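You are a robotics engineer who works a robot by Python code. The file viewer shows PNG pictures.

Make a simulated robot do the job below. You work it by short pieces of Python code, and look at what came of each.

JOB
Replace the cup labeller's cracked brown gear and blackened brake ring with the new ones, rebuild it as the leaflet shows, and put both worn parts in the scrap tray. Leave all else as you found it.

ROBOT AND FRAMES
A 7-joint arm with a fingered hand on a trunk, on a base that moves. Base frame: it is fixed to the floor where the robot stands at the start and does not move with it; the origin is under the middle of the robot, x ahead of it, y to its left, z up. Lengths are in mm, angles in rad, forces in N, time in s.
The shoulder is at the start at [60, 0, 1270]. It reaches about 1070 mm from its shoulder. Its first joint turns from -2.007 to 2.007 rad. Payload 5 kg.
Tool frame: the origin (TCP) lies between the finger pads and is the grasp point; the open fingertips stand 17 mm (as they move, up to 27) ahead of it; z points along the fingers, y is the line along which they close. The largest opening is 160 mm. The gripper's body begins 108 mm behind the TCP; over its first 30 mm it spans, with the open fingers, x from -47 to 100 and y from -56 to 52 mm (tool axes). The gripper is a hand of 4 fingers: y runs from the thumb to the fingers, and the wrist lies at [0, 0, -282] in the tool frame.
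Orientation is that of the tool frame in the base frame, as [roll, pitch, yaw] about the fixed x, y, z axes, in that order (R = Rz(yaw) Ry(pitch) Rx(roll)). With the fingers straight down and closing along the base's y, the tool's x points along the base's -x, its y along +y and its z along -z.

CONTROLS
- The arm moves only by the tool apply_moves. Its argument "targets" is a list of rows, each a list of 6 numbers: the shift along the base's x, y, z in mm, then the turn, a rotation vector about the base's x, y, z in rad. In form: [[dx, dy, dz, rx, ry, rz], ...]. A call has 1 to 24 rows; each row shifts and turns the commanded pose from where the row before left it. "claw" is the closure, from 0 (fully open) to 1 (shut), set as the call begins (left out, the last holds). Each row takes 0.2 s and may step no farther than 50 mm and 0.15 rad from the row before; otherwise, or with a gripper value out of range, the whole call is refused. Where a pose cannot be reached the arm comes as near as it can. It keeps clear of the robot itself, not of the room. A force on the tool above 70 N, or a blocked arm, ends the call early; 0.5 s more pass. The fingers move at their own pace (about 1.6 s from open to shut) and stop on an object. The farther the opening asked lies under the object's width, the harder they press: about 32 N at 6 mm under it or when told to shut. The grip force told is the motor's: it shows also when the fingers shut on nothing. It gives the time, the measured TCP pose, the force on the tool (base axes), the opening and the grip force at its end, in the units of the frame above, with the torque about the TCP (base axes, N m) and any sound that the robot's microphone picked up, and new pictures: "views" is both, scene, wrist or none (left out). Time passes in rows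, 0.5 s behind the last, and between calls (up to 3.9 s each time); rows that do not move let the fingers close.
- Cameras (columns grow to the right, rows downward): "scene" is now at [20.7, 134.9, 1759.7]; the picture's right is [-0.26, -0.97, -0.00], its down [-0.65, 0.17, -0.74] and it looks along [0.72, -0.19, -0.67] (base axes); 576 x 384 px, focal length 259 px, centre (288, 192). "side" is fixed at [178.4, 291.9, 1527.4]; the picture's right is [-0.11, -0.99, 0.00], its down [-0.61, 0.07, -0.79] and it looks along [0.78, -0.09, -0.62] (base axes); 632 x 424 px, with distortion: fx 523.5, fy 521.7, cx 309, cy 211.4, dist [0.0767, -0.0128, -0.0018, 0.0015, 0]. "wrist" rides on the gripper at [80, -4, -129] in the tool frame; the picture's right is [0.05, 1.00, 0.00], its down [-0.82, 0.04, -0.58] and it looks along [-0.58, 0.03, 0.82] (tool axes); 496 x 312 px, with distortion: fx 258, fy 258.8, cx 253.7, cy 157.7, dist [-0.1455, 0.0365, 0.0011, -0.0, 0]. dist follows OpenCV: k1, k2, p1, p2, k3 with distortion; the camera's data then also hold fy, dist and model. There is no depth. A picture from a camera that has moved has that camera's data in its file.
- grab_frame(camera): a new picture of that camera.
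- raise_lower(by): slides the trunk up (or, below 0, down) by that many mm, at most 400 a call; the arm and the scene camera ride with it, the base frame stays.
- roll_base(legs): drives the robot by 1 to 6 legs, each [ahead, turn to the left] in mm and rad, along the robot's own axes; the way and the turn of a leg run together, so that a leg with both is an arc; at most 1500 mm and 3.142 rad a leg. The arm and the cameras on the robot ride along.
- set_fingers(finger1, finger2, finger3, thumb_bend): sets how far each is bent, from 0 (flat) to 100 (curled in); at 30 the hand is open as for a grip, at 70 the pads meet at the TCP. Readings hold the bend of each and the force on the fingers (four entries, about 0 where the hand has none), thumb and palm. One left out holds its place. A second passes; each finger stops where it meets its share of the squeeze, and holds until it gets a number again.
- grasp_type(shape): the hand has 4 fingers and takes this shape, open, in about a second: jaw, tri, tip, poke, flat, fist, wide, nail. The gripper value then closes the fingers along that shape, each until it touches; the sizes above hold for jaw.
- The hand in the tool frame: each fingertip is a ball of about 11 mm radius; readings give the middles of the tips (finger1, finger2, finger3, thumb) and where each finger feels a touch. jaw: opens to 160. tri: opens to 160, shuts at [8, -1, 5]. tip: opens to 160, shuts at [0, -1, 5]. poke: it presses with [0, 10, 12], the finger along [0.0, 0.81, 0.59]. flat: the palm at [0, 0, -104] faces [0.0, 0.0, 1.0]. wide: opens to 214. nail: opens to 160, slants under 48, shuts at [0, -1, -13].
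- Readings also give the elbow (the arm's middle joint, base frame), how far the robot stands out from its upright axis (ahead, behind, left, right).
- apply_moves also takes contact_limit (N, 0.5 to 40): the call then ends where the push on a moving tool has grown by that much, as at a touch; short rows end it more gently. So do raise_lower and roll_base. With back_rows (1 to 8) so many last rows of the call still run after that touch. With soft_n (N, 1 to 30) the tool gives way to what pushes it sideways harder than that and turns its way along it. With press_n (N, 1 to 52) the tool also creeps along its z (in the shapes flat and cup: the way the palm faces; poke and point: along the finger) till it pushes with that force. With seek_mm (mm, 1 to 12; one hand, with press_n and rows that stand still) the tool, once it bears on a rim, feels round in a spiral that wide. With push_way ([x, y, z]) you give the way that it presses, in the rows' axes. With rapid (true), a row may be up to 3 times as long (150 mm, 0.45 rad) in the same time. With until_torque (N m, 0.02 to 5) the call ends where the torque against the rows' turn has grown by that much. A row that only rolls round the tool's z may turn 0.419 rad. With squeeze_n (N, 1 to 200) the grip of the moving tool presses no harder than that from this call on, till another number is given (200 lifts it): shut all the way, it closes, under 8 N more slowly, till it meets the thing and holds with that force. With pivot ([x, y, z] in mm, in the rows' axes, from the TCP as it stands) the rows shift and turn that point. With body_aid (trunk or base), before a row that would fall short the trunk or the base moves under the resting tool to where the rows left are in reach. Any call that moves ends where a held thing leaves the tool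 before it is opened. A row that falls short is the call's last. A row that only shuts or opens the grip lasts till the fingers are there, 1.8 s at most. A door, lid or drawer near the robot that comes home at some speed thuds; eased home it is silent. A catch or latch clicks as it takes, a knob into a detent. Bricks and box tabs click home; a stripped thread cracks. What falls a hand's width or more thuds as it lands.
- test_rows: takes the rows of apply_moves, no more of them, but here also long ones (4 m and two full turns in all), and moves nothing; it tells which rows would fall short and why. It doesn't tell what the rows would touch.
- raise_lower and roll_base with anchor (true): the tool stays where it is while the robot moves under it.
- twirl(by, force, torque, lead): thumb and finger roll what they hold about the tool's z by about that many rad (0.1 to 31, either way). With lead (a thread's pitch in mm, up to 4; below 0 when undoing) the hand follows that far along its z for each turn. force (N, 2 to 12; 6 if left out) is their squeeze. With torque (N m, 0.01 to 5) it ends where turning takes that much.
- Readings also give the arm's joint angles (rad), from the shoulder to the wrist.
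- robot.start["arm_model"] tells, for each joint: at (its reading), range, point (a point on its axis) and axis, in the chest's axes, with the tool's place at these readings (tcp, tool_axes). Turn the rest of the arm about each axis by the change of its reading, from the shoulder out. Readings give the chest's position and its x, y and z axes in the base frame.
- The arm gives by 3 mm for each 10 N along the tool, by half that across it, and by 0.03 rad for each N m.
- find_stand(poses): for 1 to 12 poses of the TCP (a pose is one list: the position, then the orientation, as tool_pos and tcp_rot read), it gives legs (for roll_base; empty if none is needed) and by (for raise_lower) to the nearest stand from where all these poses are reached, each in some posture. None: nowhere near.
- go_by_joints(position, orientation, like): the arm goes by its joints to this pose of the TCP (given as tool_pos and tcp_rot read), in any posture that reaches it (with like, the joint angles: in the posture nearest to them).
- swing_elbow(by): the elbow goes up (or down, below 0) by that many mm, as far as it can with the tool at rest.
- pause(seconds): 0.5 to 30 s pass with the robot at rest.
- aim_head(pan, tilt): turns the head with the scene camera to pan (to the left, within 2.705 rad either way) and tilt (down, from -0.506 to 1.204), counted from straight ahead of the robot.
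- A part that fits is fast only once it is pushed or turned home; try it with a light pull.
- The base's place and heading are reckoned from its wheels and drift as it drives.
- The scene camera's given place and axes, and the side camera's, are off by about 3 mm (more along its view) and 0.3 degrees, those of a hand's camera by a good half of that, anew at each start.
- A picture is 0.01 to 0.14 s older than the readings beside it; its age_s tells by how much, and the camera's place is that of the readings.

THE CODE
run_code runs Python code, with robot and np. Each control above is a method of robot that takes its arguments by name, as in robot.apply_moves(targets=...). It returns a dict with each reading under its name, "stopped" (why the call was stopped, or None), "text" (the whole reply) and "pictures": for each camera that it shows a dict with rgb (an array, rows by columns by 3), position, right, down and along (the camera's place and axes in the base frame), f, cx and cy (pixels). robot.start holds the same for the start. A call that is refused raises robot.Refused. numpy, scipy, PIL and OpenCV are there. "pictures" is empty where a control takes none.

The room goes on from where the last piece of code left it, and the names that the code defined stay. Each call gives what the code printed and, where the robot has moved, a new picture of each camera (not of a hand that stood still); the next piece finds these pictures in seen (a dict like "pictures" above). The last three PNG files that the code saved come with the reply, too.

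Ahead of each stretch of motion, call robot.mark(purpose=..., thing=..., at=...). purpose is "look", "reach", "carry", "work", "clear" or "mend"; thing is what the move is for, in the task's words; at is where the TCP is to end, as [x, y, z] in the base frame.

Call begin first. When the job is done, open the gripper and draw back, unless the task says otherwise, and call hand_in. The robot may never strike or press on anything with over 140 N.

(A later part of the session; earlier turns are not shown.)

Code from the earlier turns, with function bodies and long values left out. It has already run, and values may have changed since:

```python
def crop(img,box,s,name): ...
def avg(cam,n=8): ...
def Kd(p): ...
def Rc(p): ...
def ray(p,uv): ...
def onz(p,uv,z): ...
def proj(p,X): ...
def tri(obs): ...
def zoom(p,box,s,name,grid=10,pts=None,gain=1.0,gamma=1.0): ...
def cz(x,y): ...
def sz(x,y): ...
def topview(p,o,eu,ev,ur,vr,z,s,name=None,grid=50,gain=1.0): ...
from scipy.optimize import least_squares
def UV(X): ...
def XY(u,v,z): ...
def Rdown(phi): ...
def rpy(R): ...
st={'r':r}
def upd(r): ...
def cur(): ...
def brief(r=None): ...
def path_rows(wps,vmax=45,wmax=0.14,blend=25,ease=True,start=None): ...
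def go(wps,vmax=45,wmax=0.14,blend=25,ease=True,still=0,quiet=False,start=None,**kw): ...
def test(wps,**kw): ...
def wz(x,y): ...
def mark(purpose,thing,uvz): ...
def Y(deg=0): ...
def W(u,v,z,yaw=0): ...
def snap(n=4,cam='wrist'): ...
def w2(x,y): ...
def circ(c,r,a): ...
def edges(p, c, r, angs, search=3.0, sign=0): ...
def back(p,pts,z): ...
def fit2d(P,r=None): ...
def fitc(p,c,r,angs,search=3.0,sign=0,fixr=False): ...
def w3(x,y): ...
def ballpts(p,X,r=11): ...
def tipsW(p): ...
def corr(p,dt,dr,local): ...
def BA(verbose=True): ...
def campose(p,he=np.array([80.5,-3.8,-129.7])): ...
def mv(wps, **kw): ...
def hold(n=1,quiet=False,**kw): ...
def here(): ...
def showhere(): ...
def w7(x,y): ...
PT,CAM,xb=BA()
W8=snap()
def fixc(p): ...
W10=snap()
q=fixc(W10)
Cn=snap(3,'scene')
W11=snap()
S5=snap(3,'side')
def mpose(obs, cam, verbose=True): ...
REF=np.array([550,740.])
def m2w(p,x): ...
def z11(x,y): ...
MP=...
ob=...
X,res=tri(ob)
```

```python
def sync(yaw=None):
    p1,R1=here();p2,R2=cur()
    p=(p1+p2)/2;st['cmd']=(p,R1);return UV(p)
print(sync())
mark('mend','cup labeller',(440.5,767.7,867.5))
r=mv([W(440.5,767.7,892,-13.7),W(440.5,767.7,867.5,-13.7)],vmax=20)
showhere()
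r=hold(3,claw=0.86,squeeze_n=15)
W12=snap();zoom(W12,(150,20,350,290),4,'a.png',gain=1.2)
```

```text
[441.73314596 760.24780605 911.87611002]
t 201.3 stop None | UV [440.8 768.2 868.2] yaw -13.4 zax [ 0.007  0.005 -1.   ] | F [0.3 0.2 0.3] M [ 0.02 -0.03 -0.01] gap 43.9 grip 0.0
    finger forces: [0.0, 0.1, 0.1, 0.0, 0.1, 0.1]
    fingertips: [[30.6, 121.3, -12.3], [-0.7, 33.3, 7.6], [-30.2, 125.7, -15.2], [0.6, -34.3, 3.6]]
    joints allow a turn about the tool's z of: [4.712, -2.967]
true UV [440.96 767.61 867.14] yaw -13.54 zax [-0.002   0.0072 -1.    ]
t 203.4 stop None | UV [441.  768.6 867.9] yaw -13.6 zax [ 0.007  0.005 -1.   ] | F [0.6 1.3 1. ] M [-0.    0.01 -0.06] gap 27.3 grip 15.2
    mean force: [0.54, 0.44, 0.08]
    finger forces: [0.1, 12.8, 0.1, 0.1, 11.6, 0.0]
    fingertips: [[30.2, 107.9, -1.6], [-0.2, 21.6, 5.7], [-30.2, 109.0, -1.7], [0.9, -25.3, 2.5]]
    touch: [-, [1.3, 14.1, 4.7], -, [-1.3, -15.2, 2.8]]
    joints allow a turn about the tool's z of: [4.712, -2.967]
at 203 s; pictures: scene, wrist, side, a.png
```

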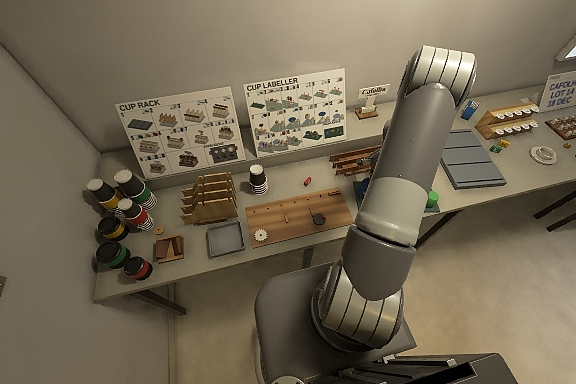

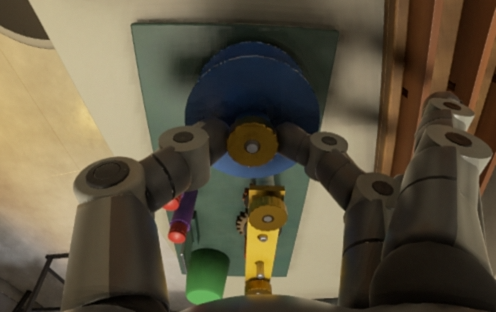

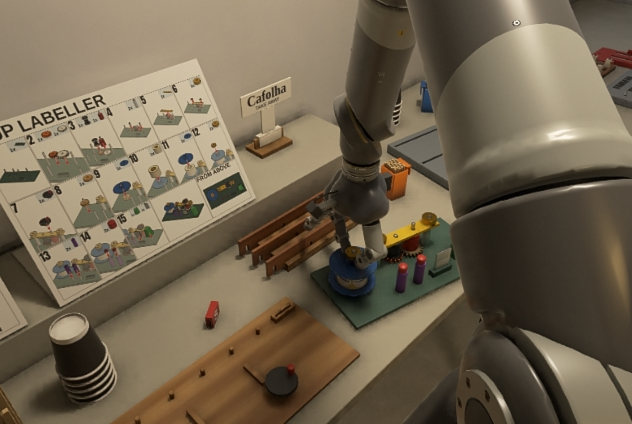

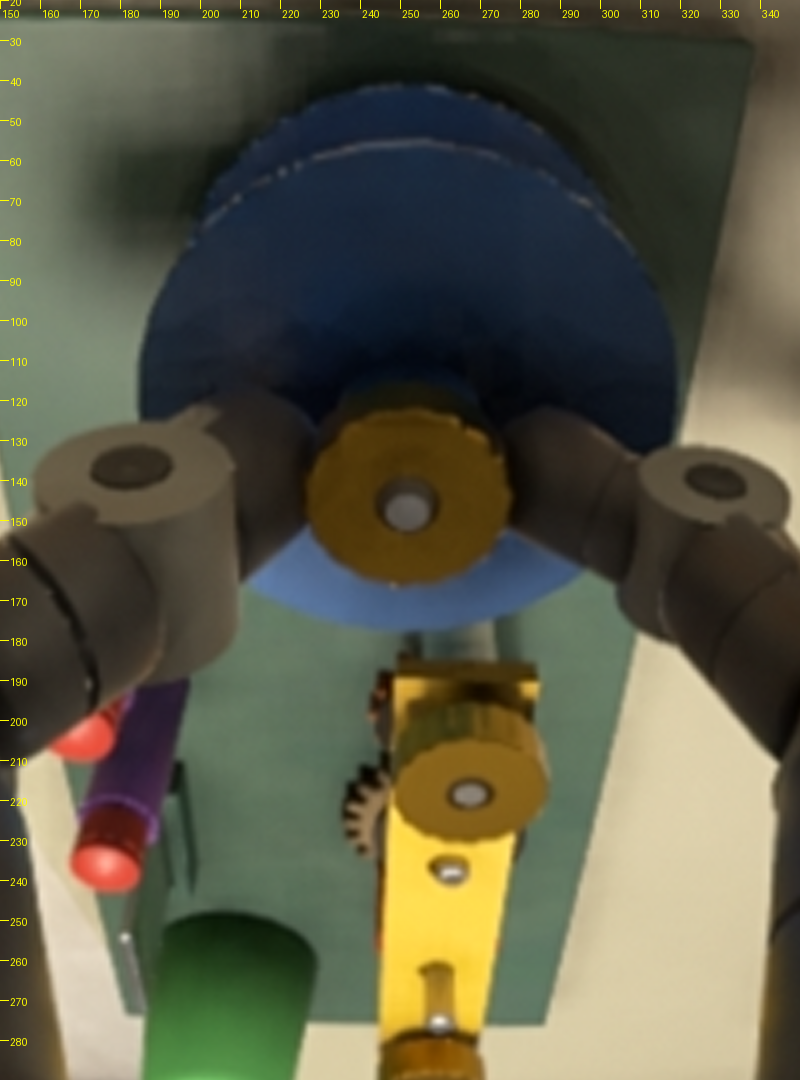

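```python
mark('mend','cup labeller',(437.3,726.5,867.5))
r=mv([W(437.3,726.5,867.5,0)],vmax=4,wmax=0.05,contact_limit=20)
showhere()
W13=snap();zoom(W13,(150,20,350,290),4,'a.png',gain=1.2)
S5=snap(3,'side');zoom(S5,(290,160,500,350),6,'b.png',gain=1.2,grid=20)
```

```text
t 205.4 stop stopped in row 8: the force on the tool changed by as much as was asked; the commanded pose now lies on the row's line, as far along as the tool got | UV [441.7 761.8 870.4] yaw -7.1 zax [ 0.02   0.007 -1.   ] | F [ 3.   8.6 -0.8] M [ 0.01 -0.01  0.  ] gap 26.5 grip 14.8
    finger forces: [0.0, 14.9, 0.0, 0.0, 6.7, 0.1]
    fingertips: [[30.1, 98.0, 2.0], [0.1, 28.9, 8.3], [-29.7, 105.9, -0.6], [-0.4, -16.6, 0.0]]
    touch: [-, [2.3, 22.2, 8.4], -, [3.5, -6.5, 0.9]]
    joints allow a turn about the tool's z of: [4.887, -2.967]
    stopped in row 8: the force on the tool changed by as much as was asked; the commanded pose now lies on the row's line, as far along as the tool got
true UV [441.72 760.34 871.13] yaw -7.0 zax [ 0.0076  0.0185 -0.9998]
at 205 s; pictures: scene, wrist, side, a.png, b.png
```

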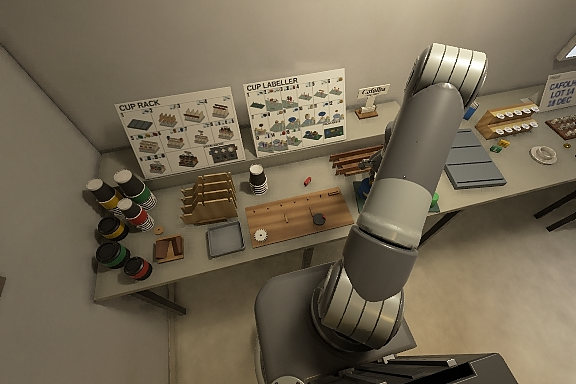

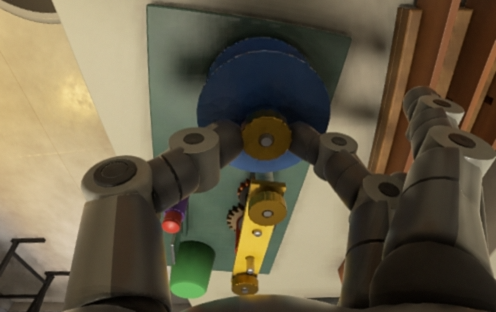

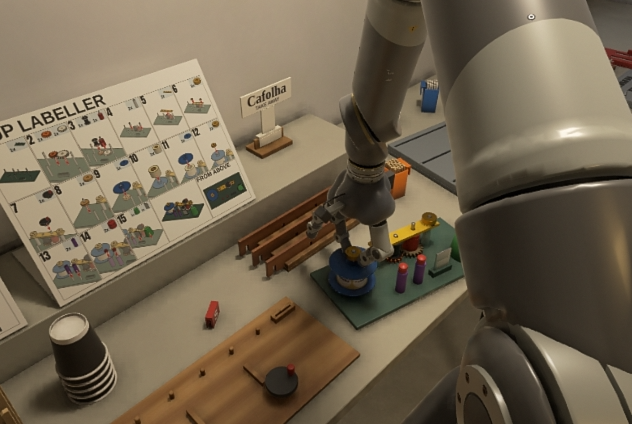

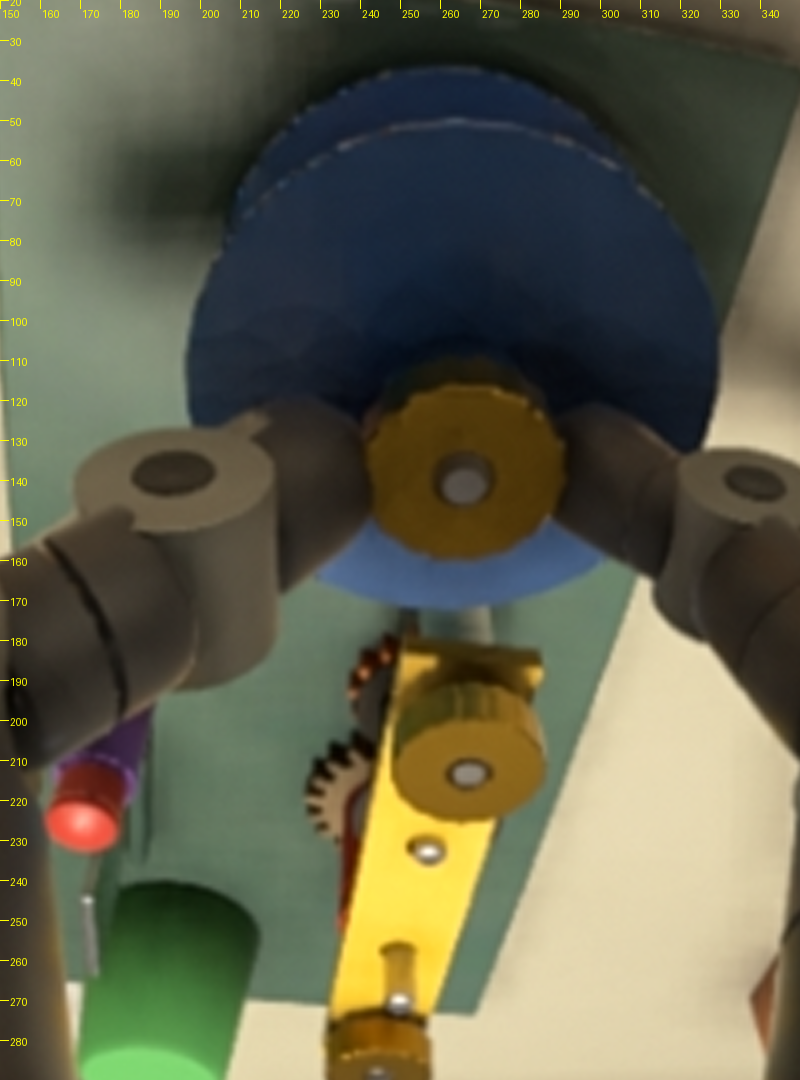

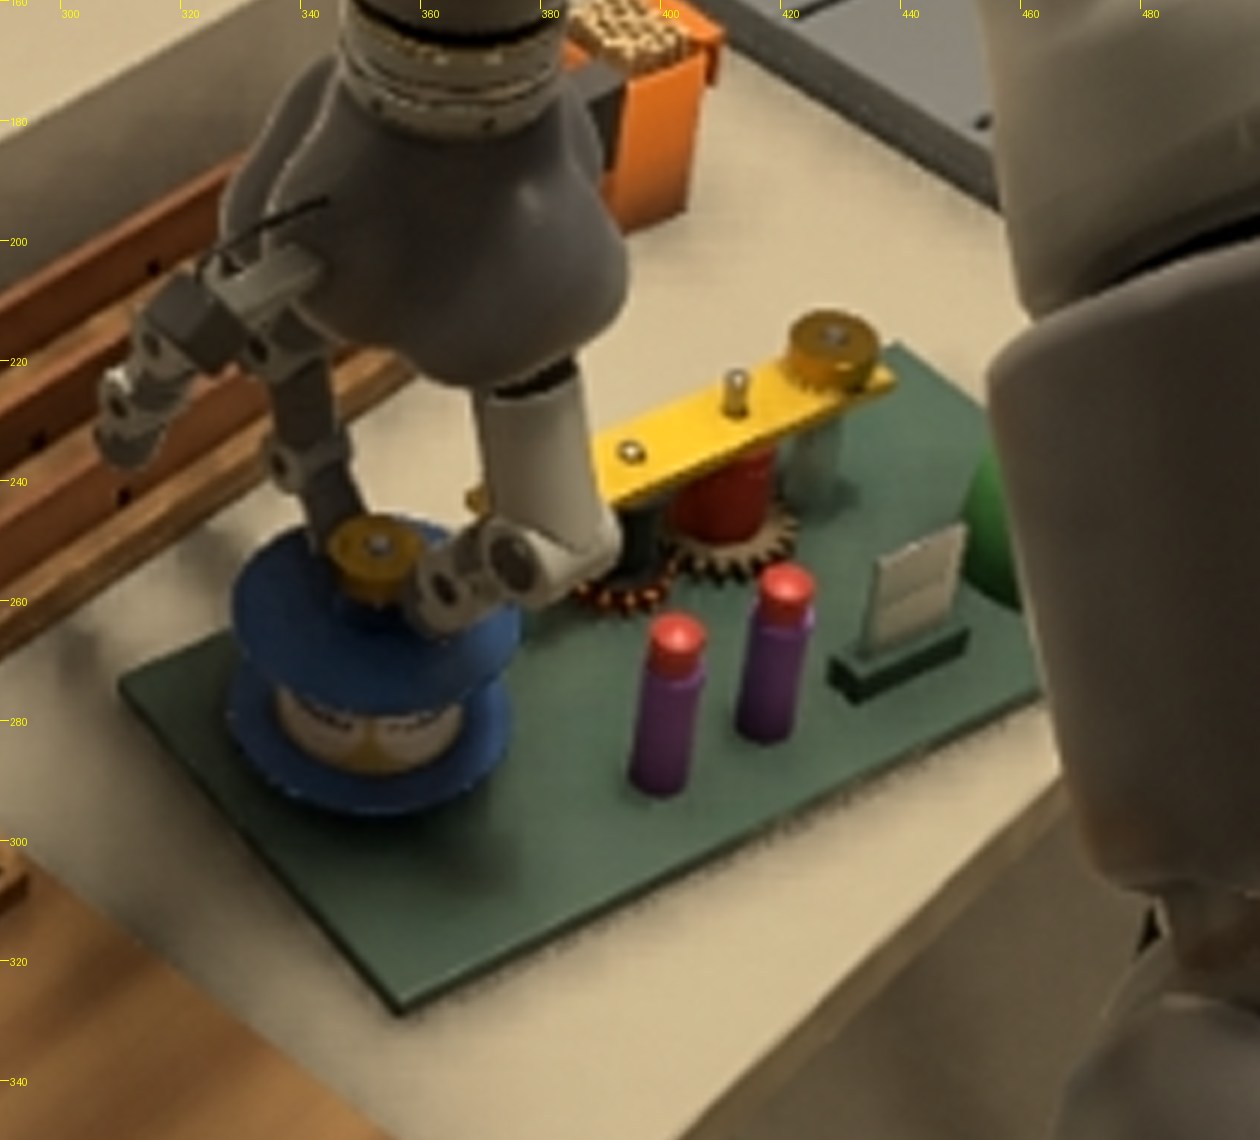

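```python
r=hold(1,claw=1.0,squeeze_n=200)
print(sync())
r=mv([W(439.5,741,868.5,-3)],vmax=3,wmax=0.05,contact_limit=30)
showhere()
W13=snap();zoom(W13,(150,20,350,290),4,'a.png',gain=1.2)
S5=snap(3,'side');zoom(S5,(290,160,500,350),6,'b.png',gain=1.2,grid=20)
```

```text
t 206.0 stop None | UV [443.9 761.7 869.3] yaw -6.9 zax [ 0.028  0.008 -1.   ] | F [ 3.2  8.3 -1.3] M [ 0.1  -0.04 -0.02] gap 25.5 grip 31.7
    mean force: [8.54, 2.55, -1.2]
    finger forces: [0.1, 30.2, 0.1, 0.0, 22.2, 0.0]
    fingertips: [[30.6, 95.0, 4.5], [0.1, 28.0, 8.5], [-29.7, 105.9, -0.6], [-0.5, -16.5, 0.7]]
    touch: [-, [1.4, 21.6, 6.9], -, [3.1, -6.9, 0.5]]
    joints allow a turn about the tool's z of: [4.887, -2.967]
[443.81789204 761.71729201 869.49723964]
t 207.8 stop stopped in row 6: the force on the tool changed by as much as was asked; the commanded pose now lies on the row's line, as far along as the tool got | UV [445.  757.3 872.3] yaw -4.9 zax [ 0.021  0.006 -1.   ] | F [5.3 6.6 1.9] M [ 0.   -0.01 -0.06] gap 21.0 grip 32.3
    finger forces: [0.1, 29.0, 0.1, 0.0, 23.2, 0.1]
    fingertips: [[29.7, 94.5, 4.7], [-0.4, 23.8, 6.8], [-30.2, 103.1, 3.0], [-0.3, -12.5, -1.0]]
    touch: [-, [1.8, 20.4, 6.8], -, [2.0, -5.8, 0.2]]
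    joints allow a turn about the tool's z of: [4.887, -2.793]
    stopped in row 6: the force on the tool changed by as much as was asked; the commanded pose now lies on the row's line, as far along as the tool got
true UV [445.15 757.75 872.87] yaw -4.97 zax [ 0.01    0.0234 -0.9997]
at 208 s; pictures: scene, wrist, side, a.png, b.png
```

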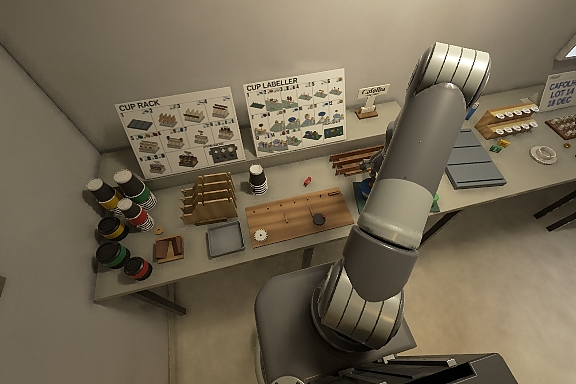

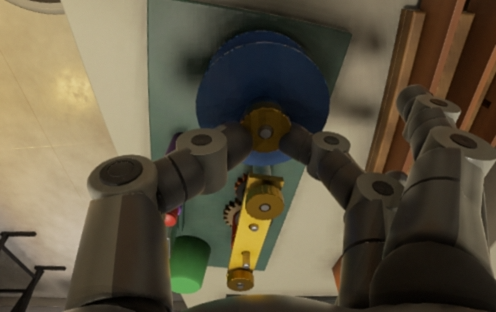

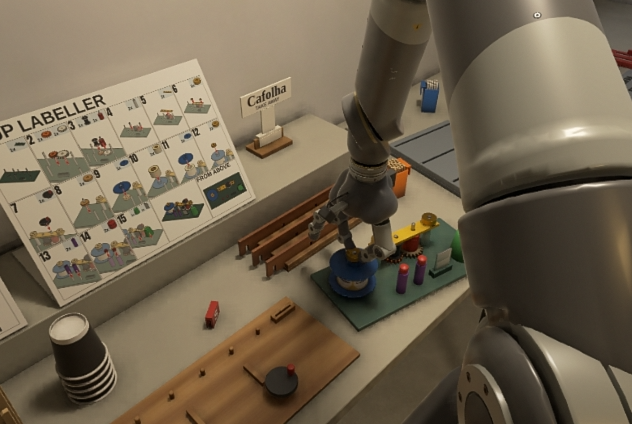

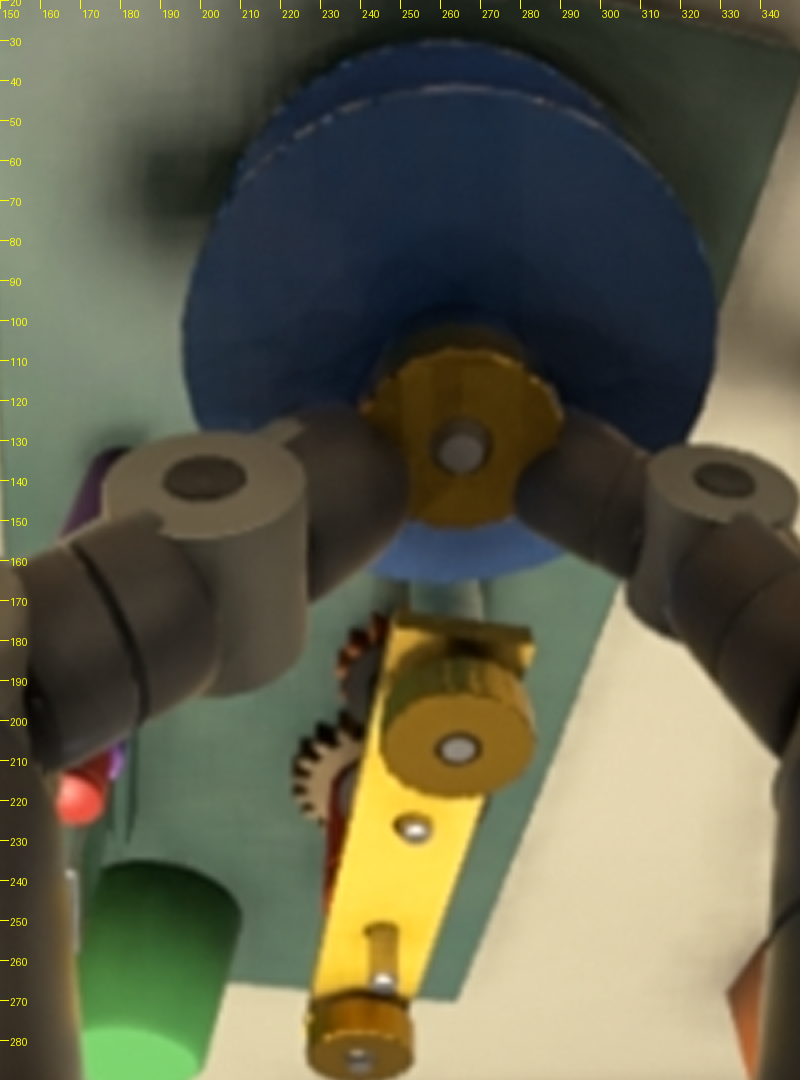

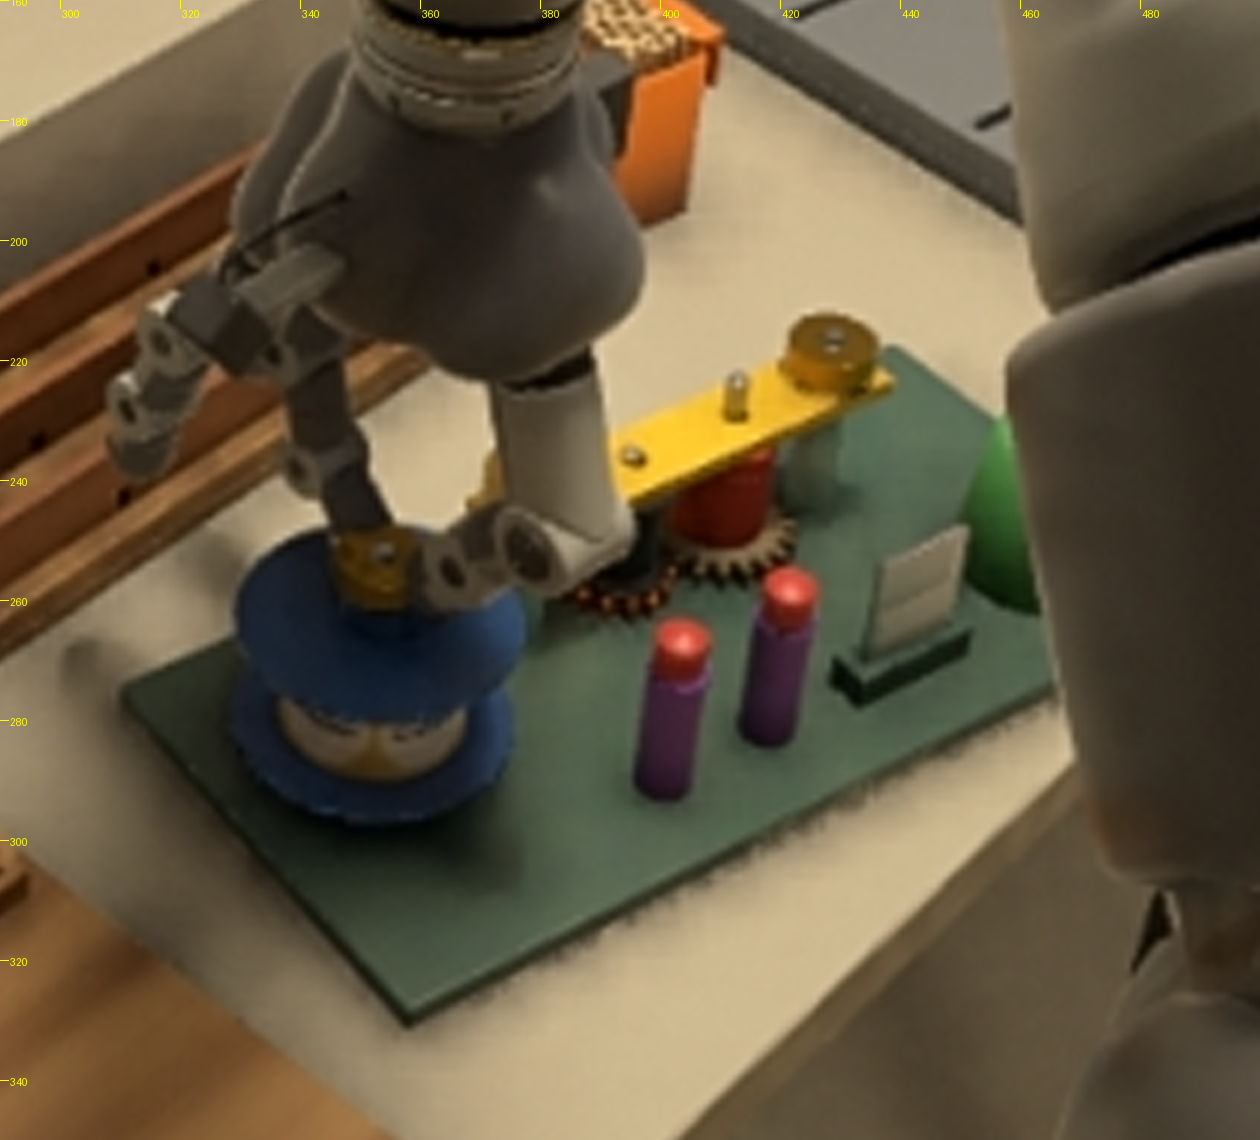

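```python
mark('clear','cup labeller',(445,764,905))
r=hold(1,claw=0.70,squeeze_n=12);print(sync())
mark('reach','left bridge nut',(511,764,900))
r=mv([W(443,762,900,-8),W(511,764,900,-13)],blend=20,claw=0.72)
print(st['r']['bend']);showhere()
W14=snap();zoom(W14,(170,0,350,250),5,'a.png',gain=1.2)
```

```text
t 210.1 stop None | UV [446.1 759.4 873.4] yaw -4.8 zax [ 0.025  0.006 -1.   ] | F [-0.  -1.  -0.8] M [ 0.04 -0.01  0.01] gap 47.8 grip 0.1
    mean force: [0.25, -0.08, 0.44]
    finger forces: [0.1, 0.0, 0.0, 0.0, 0.1, 0.0]
    fingertips: [[30.0, 124.1, -13.8], [-0.9, 34.3, 7.4], [-30.0, 119.0, -8.7], [-0.2, -34.5, 4.0]]
    joints allow a turn about the tool's z of: [4.887, -2.793]
[445.8591468  758.72818779 872.98767265]
t 211.5 stop None | UV [505.7 760.9 897.2] yaw -12.7 zax [-0.023 -0.001 -1.   ] | F [-0.2  0.4 -1.5] M [-0.   -0.04  0.03] gap 44.5 grip 0.0
    finger forces: [0.0, 0.0, 0.1, 0.0, 0.1, 0.0]
    fingertips: [[30.0, 124.1, -13.8], [-0.4, 33.3, 6.6], [-29.7, 124.6, -14.9], [-0.2, -34.5, 4.0]]
    joints allow a turn about the tool's z of: [4.712, -2.618]
[2.0, 59.0, 1.0, 59.0]
true UV [505.73 761.35 895.96] yaw -12.71 zax [-0.0126 -0.0168 -0.9998]
at 212 s; pictures: scene, wrist, side, a.png
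```

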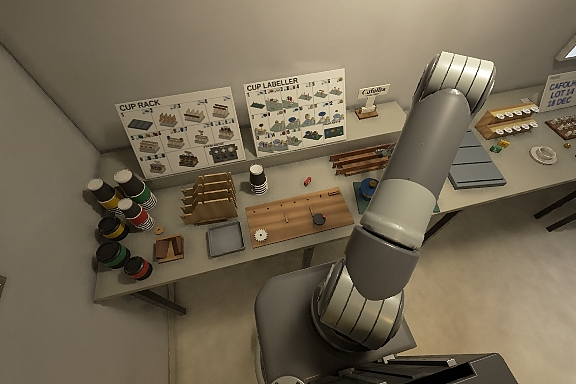

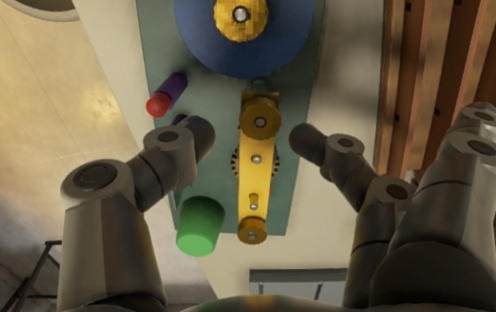

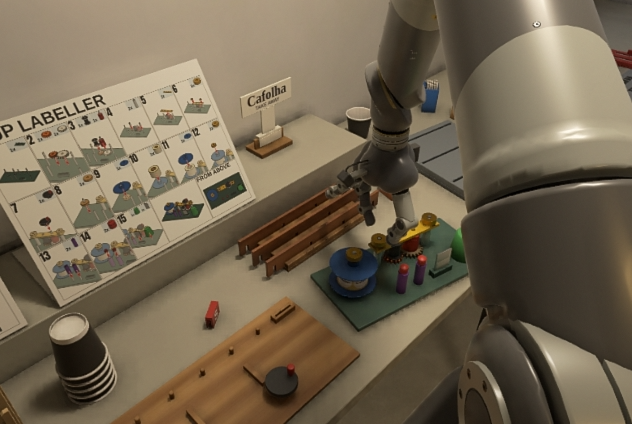

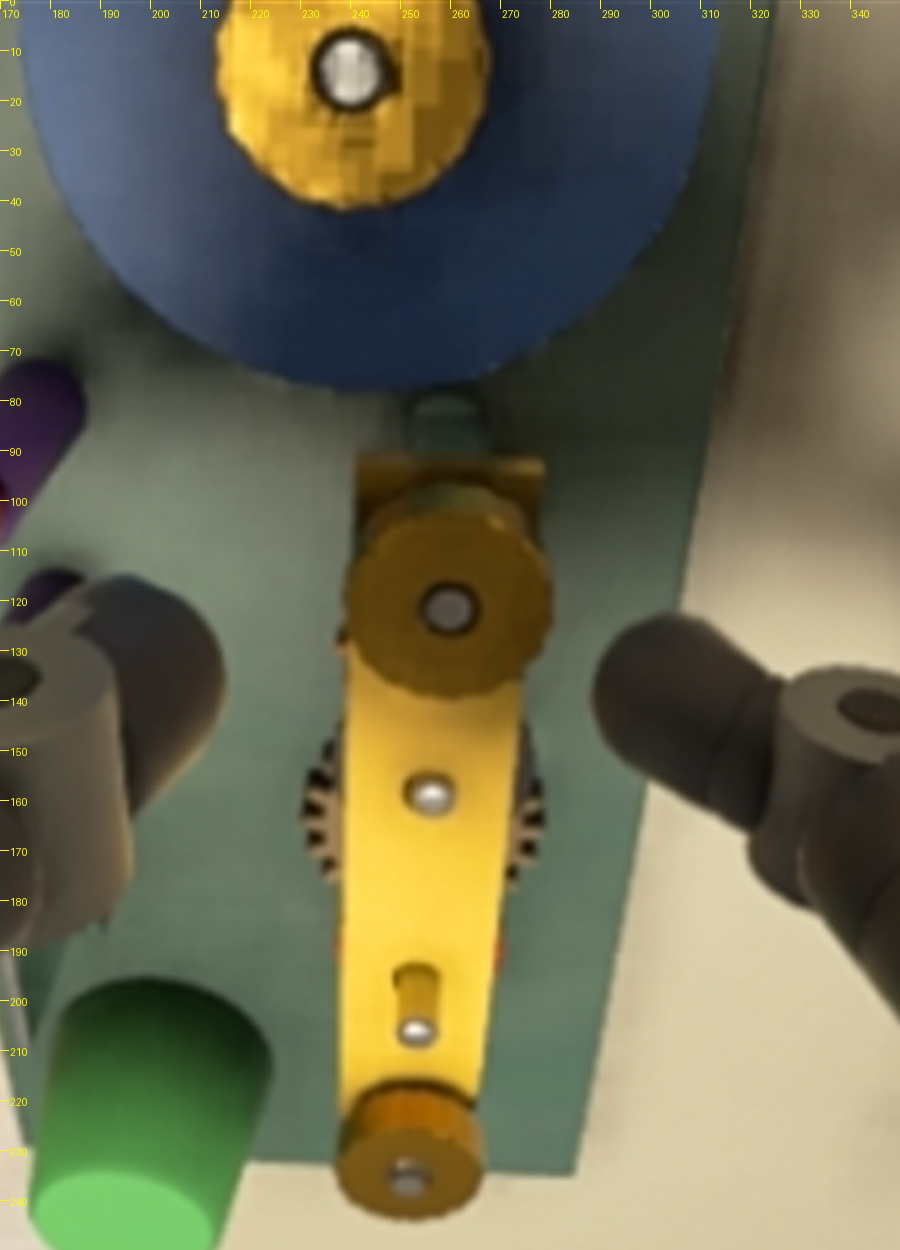

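```python
def z14(x,y): return (170+x/5,y/5)
MP=mpose({'nutS':z14(351,73),'nutA':z14(450,609),'pin':z14(432,795),'shaft':z14(416,1032),'nutB':z14(408,1180),'cBR':z14(576,1176)},fixc(W14))
for k in ('nutS','nutA','pin','shaft','nutB'): print(k,m2w(PT[k],MP).round(1))
q=fixc(W14)
for z in (860,862,864):
    c,r_,res,e=fitc(q,UV(onz(q,(260,121),z)),15,np.arange(-120,100,6),2.5);print(c.round(1),round(r_,2),round(res,2))
print(sync())
```

```text
pose [  1.34  12.43 -12.87] res [ 0.1 -0.  -0.3 -0.1  0.2  0.2  0.1 -0.2  0.   0.3 -0.1  0.1]
nutS [438.6 764.6 871.1]
nutA [509.6 764.  862.4]
pin [550.8 754.8 848.3]
shaft [592.6 745.  860.8]
nutB [632.3 736.4 862.3]
[510.7 763.8 860. ] 15.04 0.14
[509.7 763.9 862. ] 14.86 0.14
[508.7 764.1 864. ] 14.68 0.14
[505.72900104 761.14620752 896.5820807 ]
at 212 s; pictures: none, as the robot has not moved
```

```python
TH=MP[2]
def fing(f2,tb,quiet=False,f13=0):
    r=upd(robot.set_fingers(finger1=f13,finger2=f2,finger3=f13,thumb_bend=tb))
    if not quiet: brief(r);print('    bend',r['bend'])
    return r
mark('reach','left bridge nut',(509.7,764.2,863.5))
r=mv([W(509.7,764.2,882,TH-45),W(509.7,764.2,863.5,TH-45)],vmax=20,claw=0.75)
showhere()
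r=fing(67,67)
W15=snap();zoom(W15,(190,70,320,190),8,'a.png',gain=1.3)
```

```text
t 214.1 stop None | UV [509.7 764.5 864.5] yaw -57.6 zax [-0.001  0.004 -1.   ] | F [-0.8 -0.2  2.5] M [-0.02  0.09 -0.03] gap 40.1 grip 0.1
    finger forces: [0.0, 0.1, 0.1, 0.1, 2.9, 0.1]
    fingertips: [[30.2, 124.7, -14.9], [-0.6, 30.0, 6.0], [-30.7, 122.4, -13.1], [0.0, -33.3, 3.9]]
    touch: [-, -, -, [3.7, -36.5, 18.8]]
    joints allow a turn about the tool's z of: [4.014, -3.491]
true UV [510.21 763.4  864.48] yaw -57.65 zax [-2.5e-03  1.0e-04 -1.0e+00]
t 215.4 stop None | UV [508.5 765.7 866.6] yaw -57.6 zax [-0.001  0.004 -1.   ] | F [-0.2  2.8  0.6] M [-0.15 -0.11  0.05] gap 143.8 grip 0.6
    mean force: [0.26, 1.32, 4.61]
    finger forces: [0.0, 1.6, 0.1, 0.0, 0.0, 0.1]
    fingertips: [[29.3, 127.4, -17.6], [0.5, 24.2, 7.4], [-30.2, 126.1, -15.7], [-0.4, -25.7, 6.2]]
    touch: [-, [-5.0, 22.2, 18.3], -, -]
    bend [0.0, 63.0, 0.0, 65.0]
at 218 s; pictures: scene, wrist, side, a.png
```

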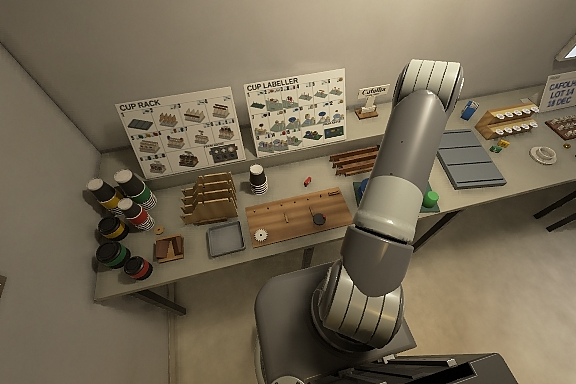

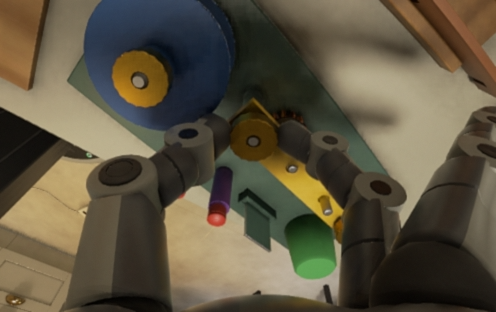

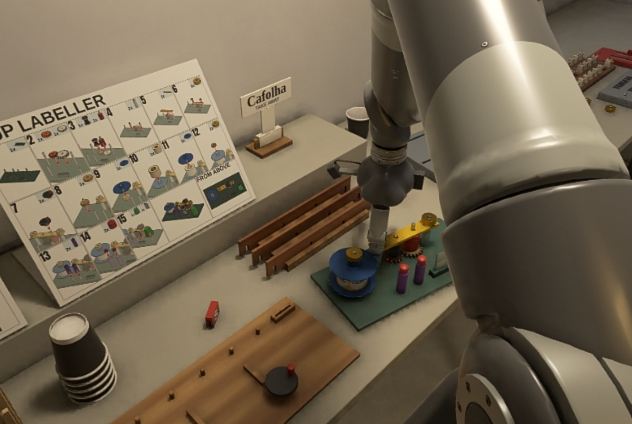

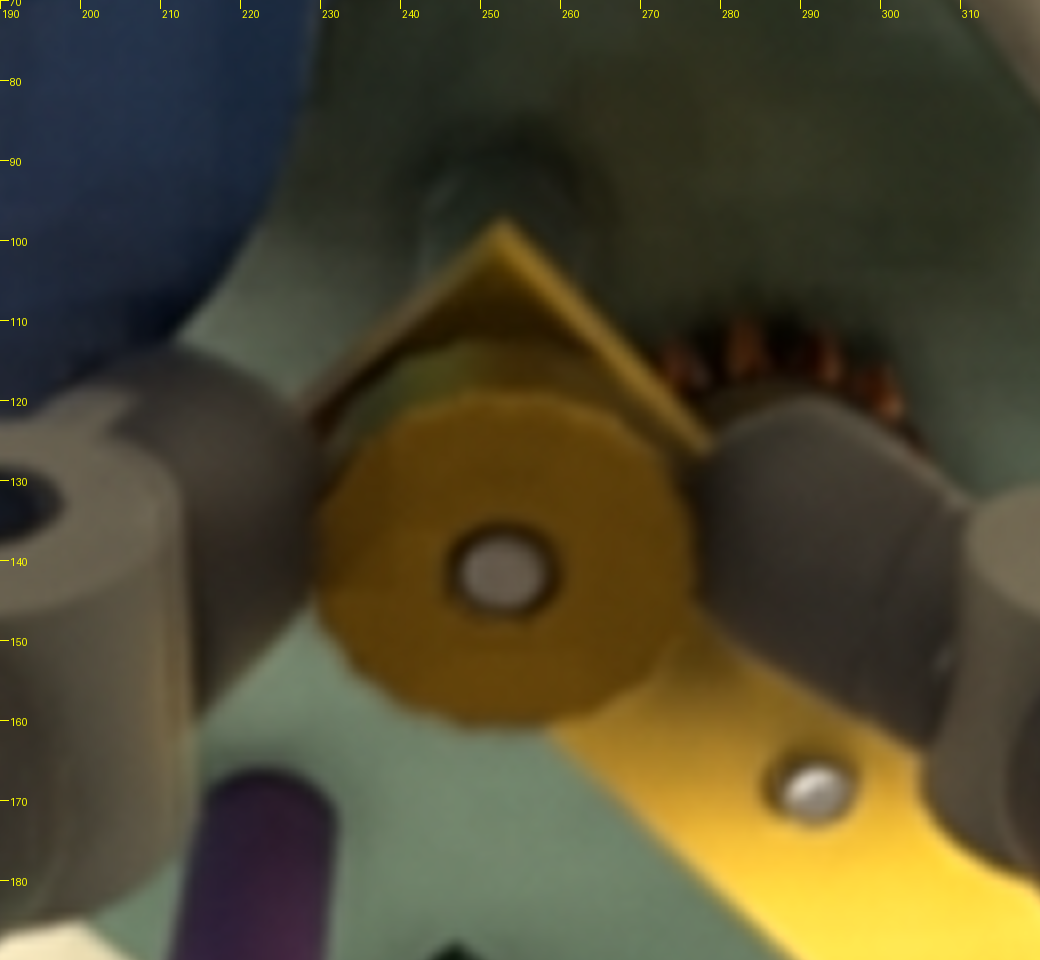

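```python
mark('work','left bridge nut',(509.7,764.2,865))
r=hold(1);print(r['bend'])
```

```text
t 218.9 stop None | UV [508.7 765.8 868.8] yaw -57.9 zax [-0.001  0.003 -1.   ] | F [-2.9  2.2 14.8] M [0.22 0.36 0.33] gap 143.4 grip 0.0
    mean force: [-0.14, 4.84, 10.59]
    finger forces: [0.1, 0.1, 0.1, 0.0, 0.1, 0.0]
    fingertips: [[29.3, 127.4, -17.6], [0.3, 24.5, 7.8], [-30.2, 126.1, -15.7], [-1.1, -24.4, 7.8]]
    joints allow a turn about the tool's z of: [4.014, -3.491]
[0.0, 62.0, 0.0, 67.0]
at 219 s; pictures: scene, wrist, side
```

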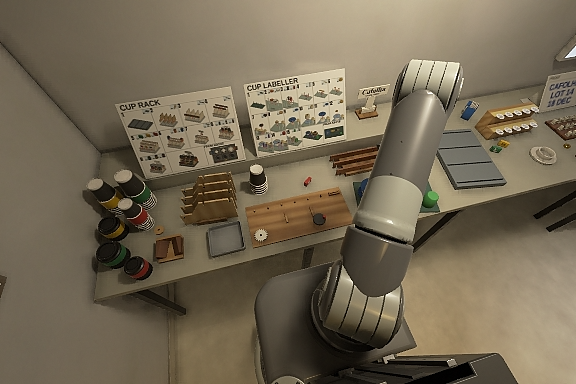

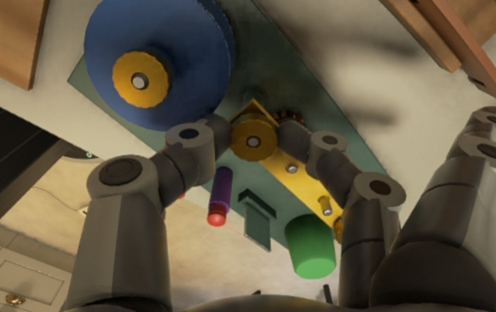

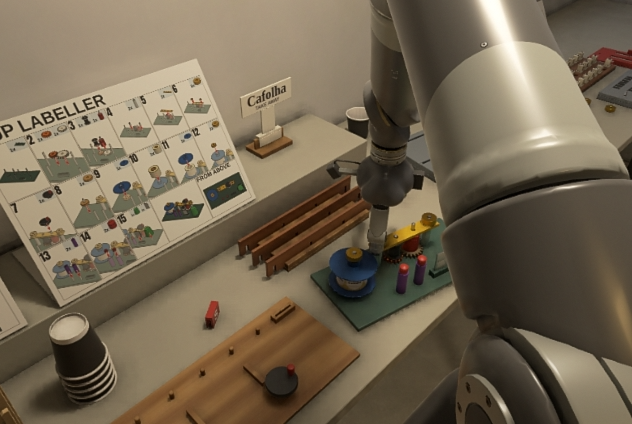

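```python
mark('mend','left bridge nut',(509.7,764.2,895))
r=mv([W(509.7,764.2,868,TH-45),W(509.7,764.2,897,TH-20)],claw=0.72,vmax=15,blend=3)
r=upd(robot.grasp_type(shape='nail'));brief()
mark('reach','left bridge nut',(509.7,764.2,880))
r=hold(1,claw=0.74);print(r['bend'])
showhere()
W16=snap();zoom(W16,(120,60,400,220),5,'a.png',gain=1.5,pts=np.vstack([ballpts(W16,X,10) for X in tipsW(W16)]))
S6=snap(4,'side');zoom(S6,(335,190,425,270),13,'b.png',gain=1.5)
```

```text
t 220.9 stop None | UV [510.5 763.2 897. ] yaw -32.9 zax [ 0.001 -0.003 -1.   ] | F [ 0.4 -0.2 -0.9] M [ 0.01  0.01 -0.02] gap 45.3 grip 0.0
    finger forces: [0.0, 0.1, 0.0, 0.0, 0.1, 0.1]
    fingertips: [[29.8, 124.5, -15.0], [-0.2, 32.9, 7.4], [-30.4, 124.6, -14.7], [0.3, -36.0, 3.9]]
    joints allow a turn about the tool's z of: [4.363, -3.142]
t 221.8 stop None | UV [510.5 763.1 897.1] yaw -33.0 zax [ 0.001 -0.003 -1.   ] | F [-0.  -0.2  0. ] M [-0.05 -0.01 -0.01] gap 160.1 grip 0.1
    finger forces: [0.1, 0.0, 0.0, 0.1, 0.0, 0.0]
    fingertips: [[29.8, 124.5, -15.0], [-0.1, 90.1, 7.0], [-30.4, 124.6, -14.7], [0.0, -90.0, 5.6]]
t 224.9 stop None | UV [510.5 763.1 897. ] yaw -33.0 zax [ 0.001 -0.003 -1.   ] | F [-0.3  0.4  0.1] M [0.03 0.04 0.02] gap 37.8 grip 0.1
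    mean force: [-0.08, -0.06, -0.1]
    finger forces: [0.1, 0.0, 0.0, 0.1, 0.0, 0.1]
    fingertips: [[30.1, 122.5, -13.5], [-0.8, 27.0, -13.3], [-30.2, 119.1, -9.4], [0.5, -31.7, -14.3]]
    joints allow a turn about the tool's z of: [4.363, -3.142]
[4.0, 67.0, 5.0, 50.0]
true UV [509.96 761.39 896.88] yaw -33.19 zax [ 2.e-04  1.e-03 -1.e+00]
at 225 s; pictures: scene, wrist, side, a.png, b.png
```

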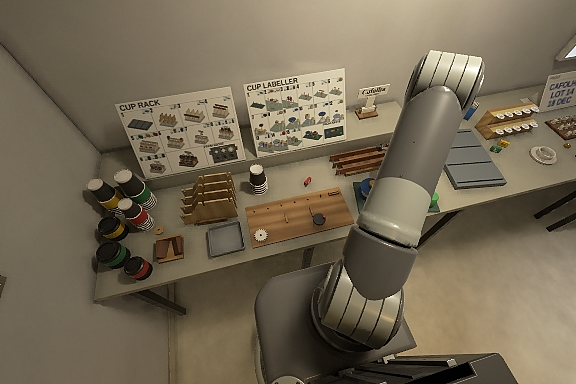

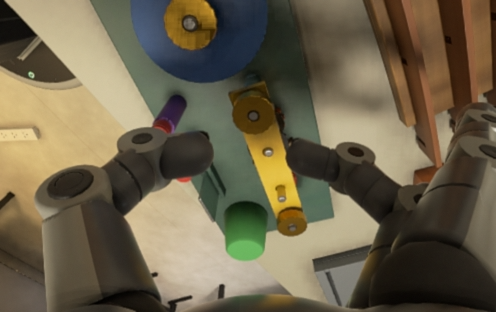

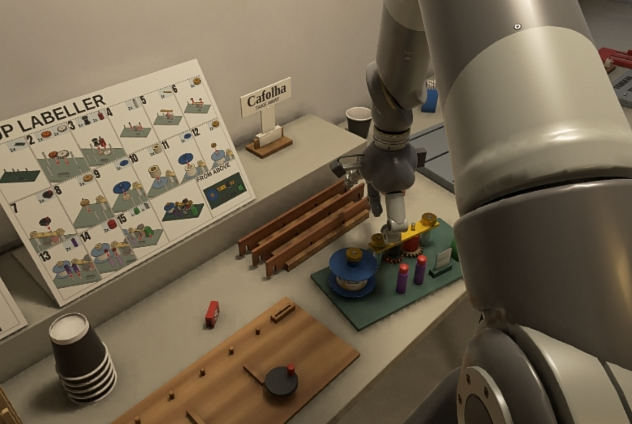

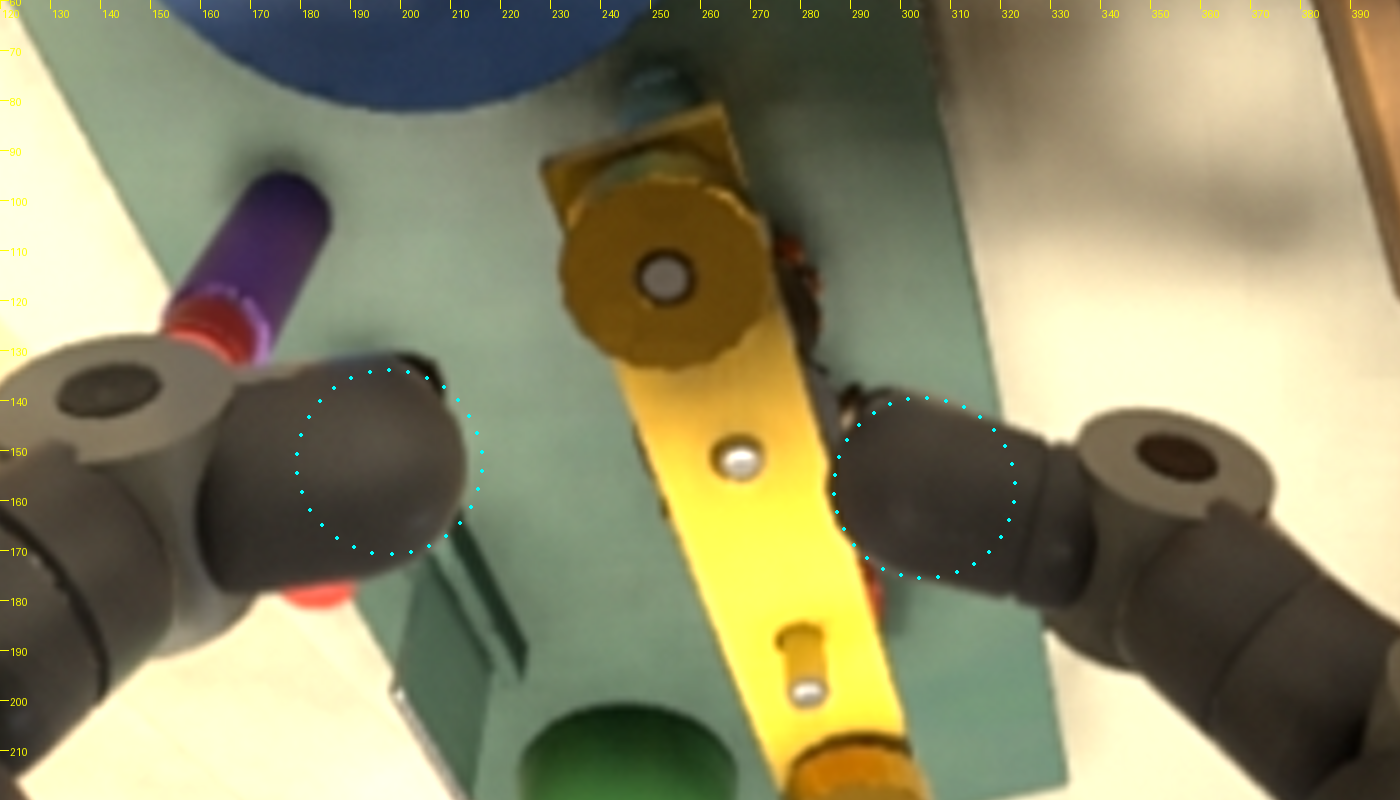

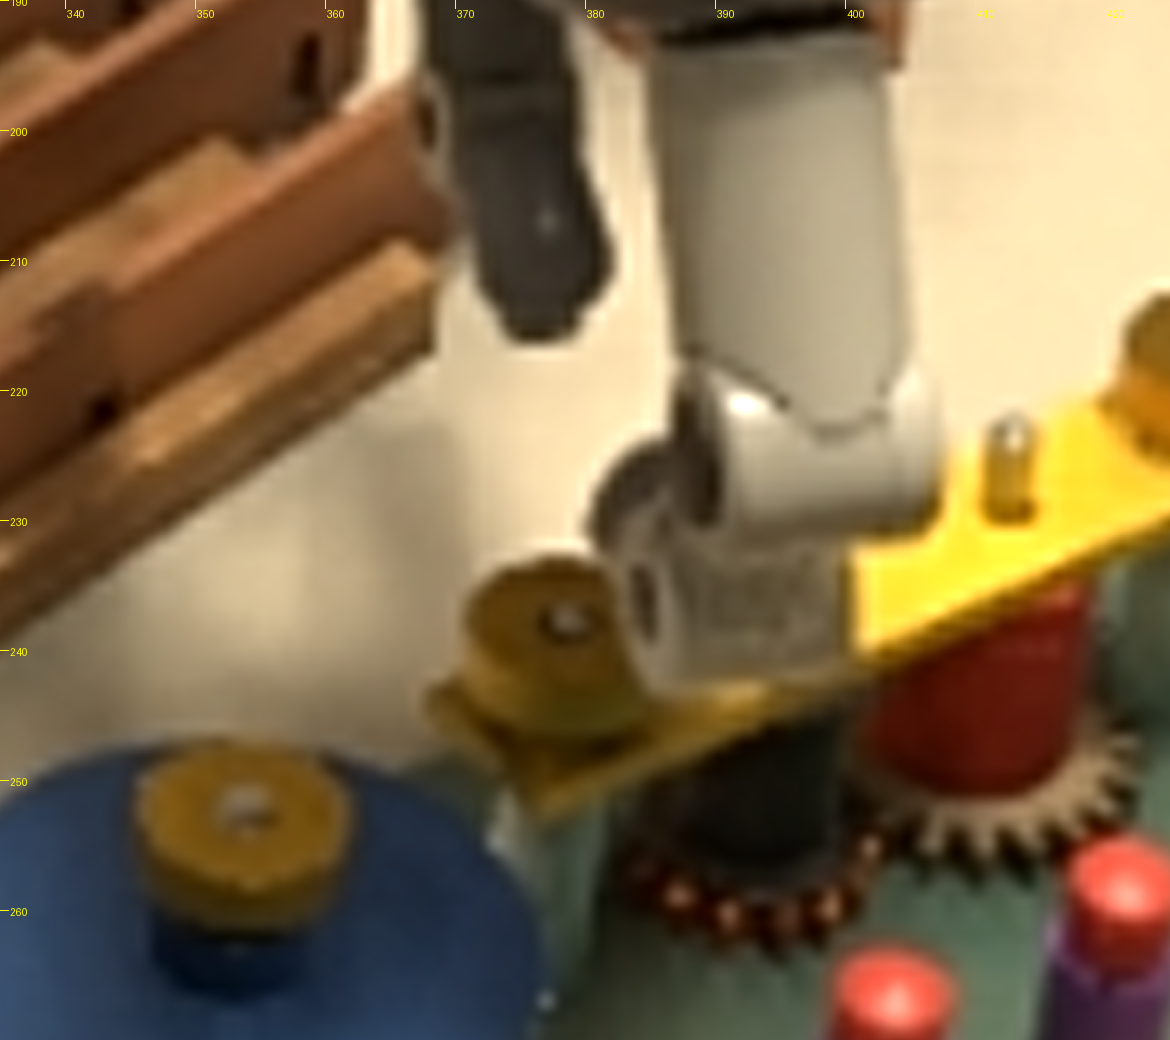

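```python
def tcp_for(c,yaw,z,off=(0,-2.0)):
    # TCP so that the tool point off=(x,y) lies over c
    R=Y(yaw);return (XY(c[0],c[1],z)-R@np.array([off[0],off[1],0]),R)
cA=np.array([509.7,763.9])
mark('reach','left bridge nut',(509.7,764.2,846))
r=mv([tcp_for(cA,TH-50,870),tcp_for(cA,TH-50,853)],vmax=15,quiet=True)
r=mv([tcp_for(cA,TH-50,842)],vmax=1.5,contact_limit=2,ease=False)
showhere()
W17=snap();zoom(W17,(160,80,360,220),6,'a.png',gain=1.5)
```

```text
t 228.4 stop stopped in row 7: the force on the tool changed by as much as was asked; the commanded pose now lies on the row's line, as far along as the tool got | UV [511.8 764.7 847.3] yaw -62.9 zax [ 0.006  0.002 -1.   ] | F [-0.1 -0.2  1.8] M [ 0.03 -0.05 -0.02] gap 40.5 grip 0.0
    finger forces: [0.0, 1.6, 0.1, 0.0, 0.0, 0.1]
    fingertips: [[30.2, 123.5, -15.3], [-0.3, 30.5, -12.0], [-30.2, 124.8, -14.9], [0.7, -32.2, -14.6]]
    touch: [-, [-5.2, 25.1, -0.1], -, -]
    joints allow a turn about the tool's z of: [3.84, -3.665]
    stopped in row 7: the force on the tool changed by as much as was asked; the commanded pose now lies on the row's line, as far along as the tool got
true UV [511.31 765.72 846.85] yaw -63.02 zax [ 3.0e-04  5.2e-03 -1.0e+00]
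at 228 s; pictures: scene, wrist, side, a.png
```

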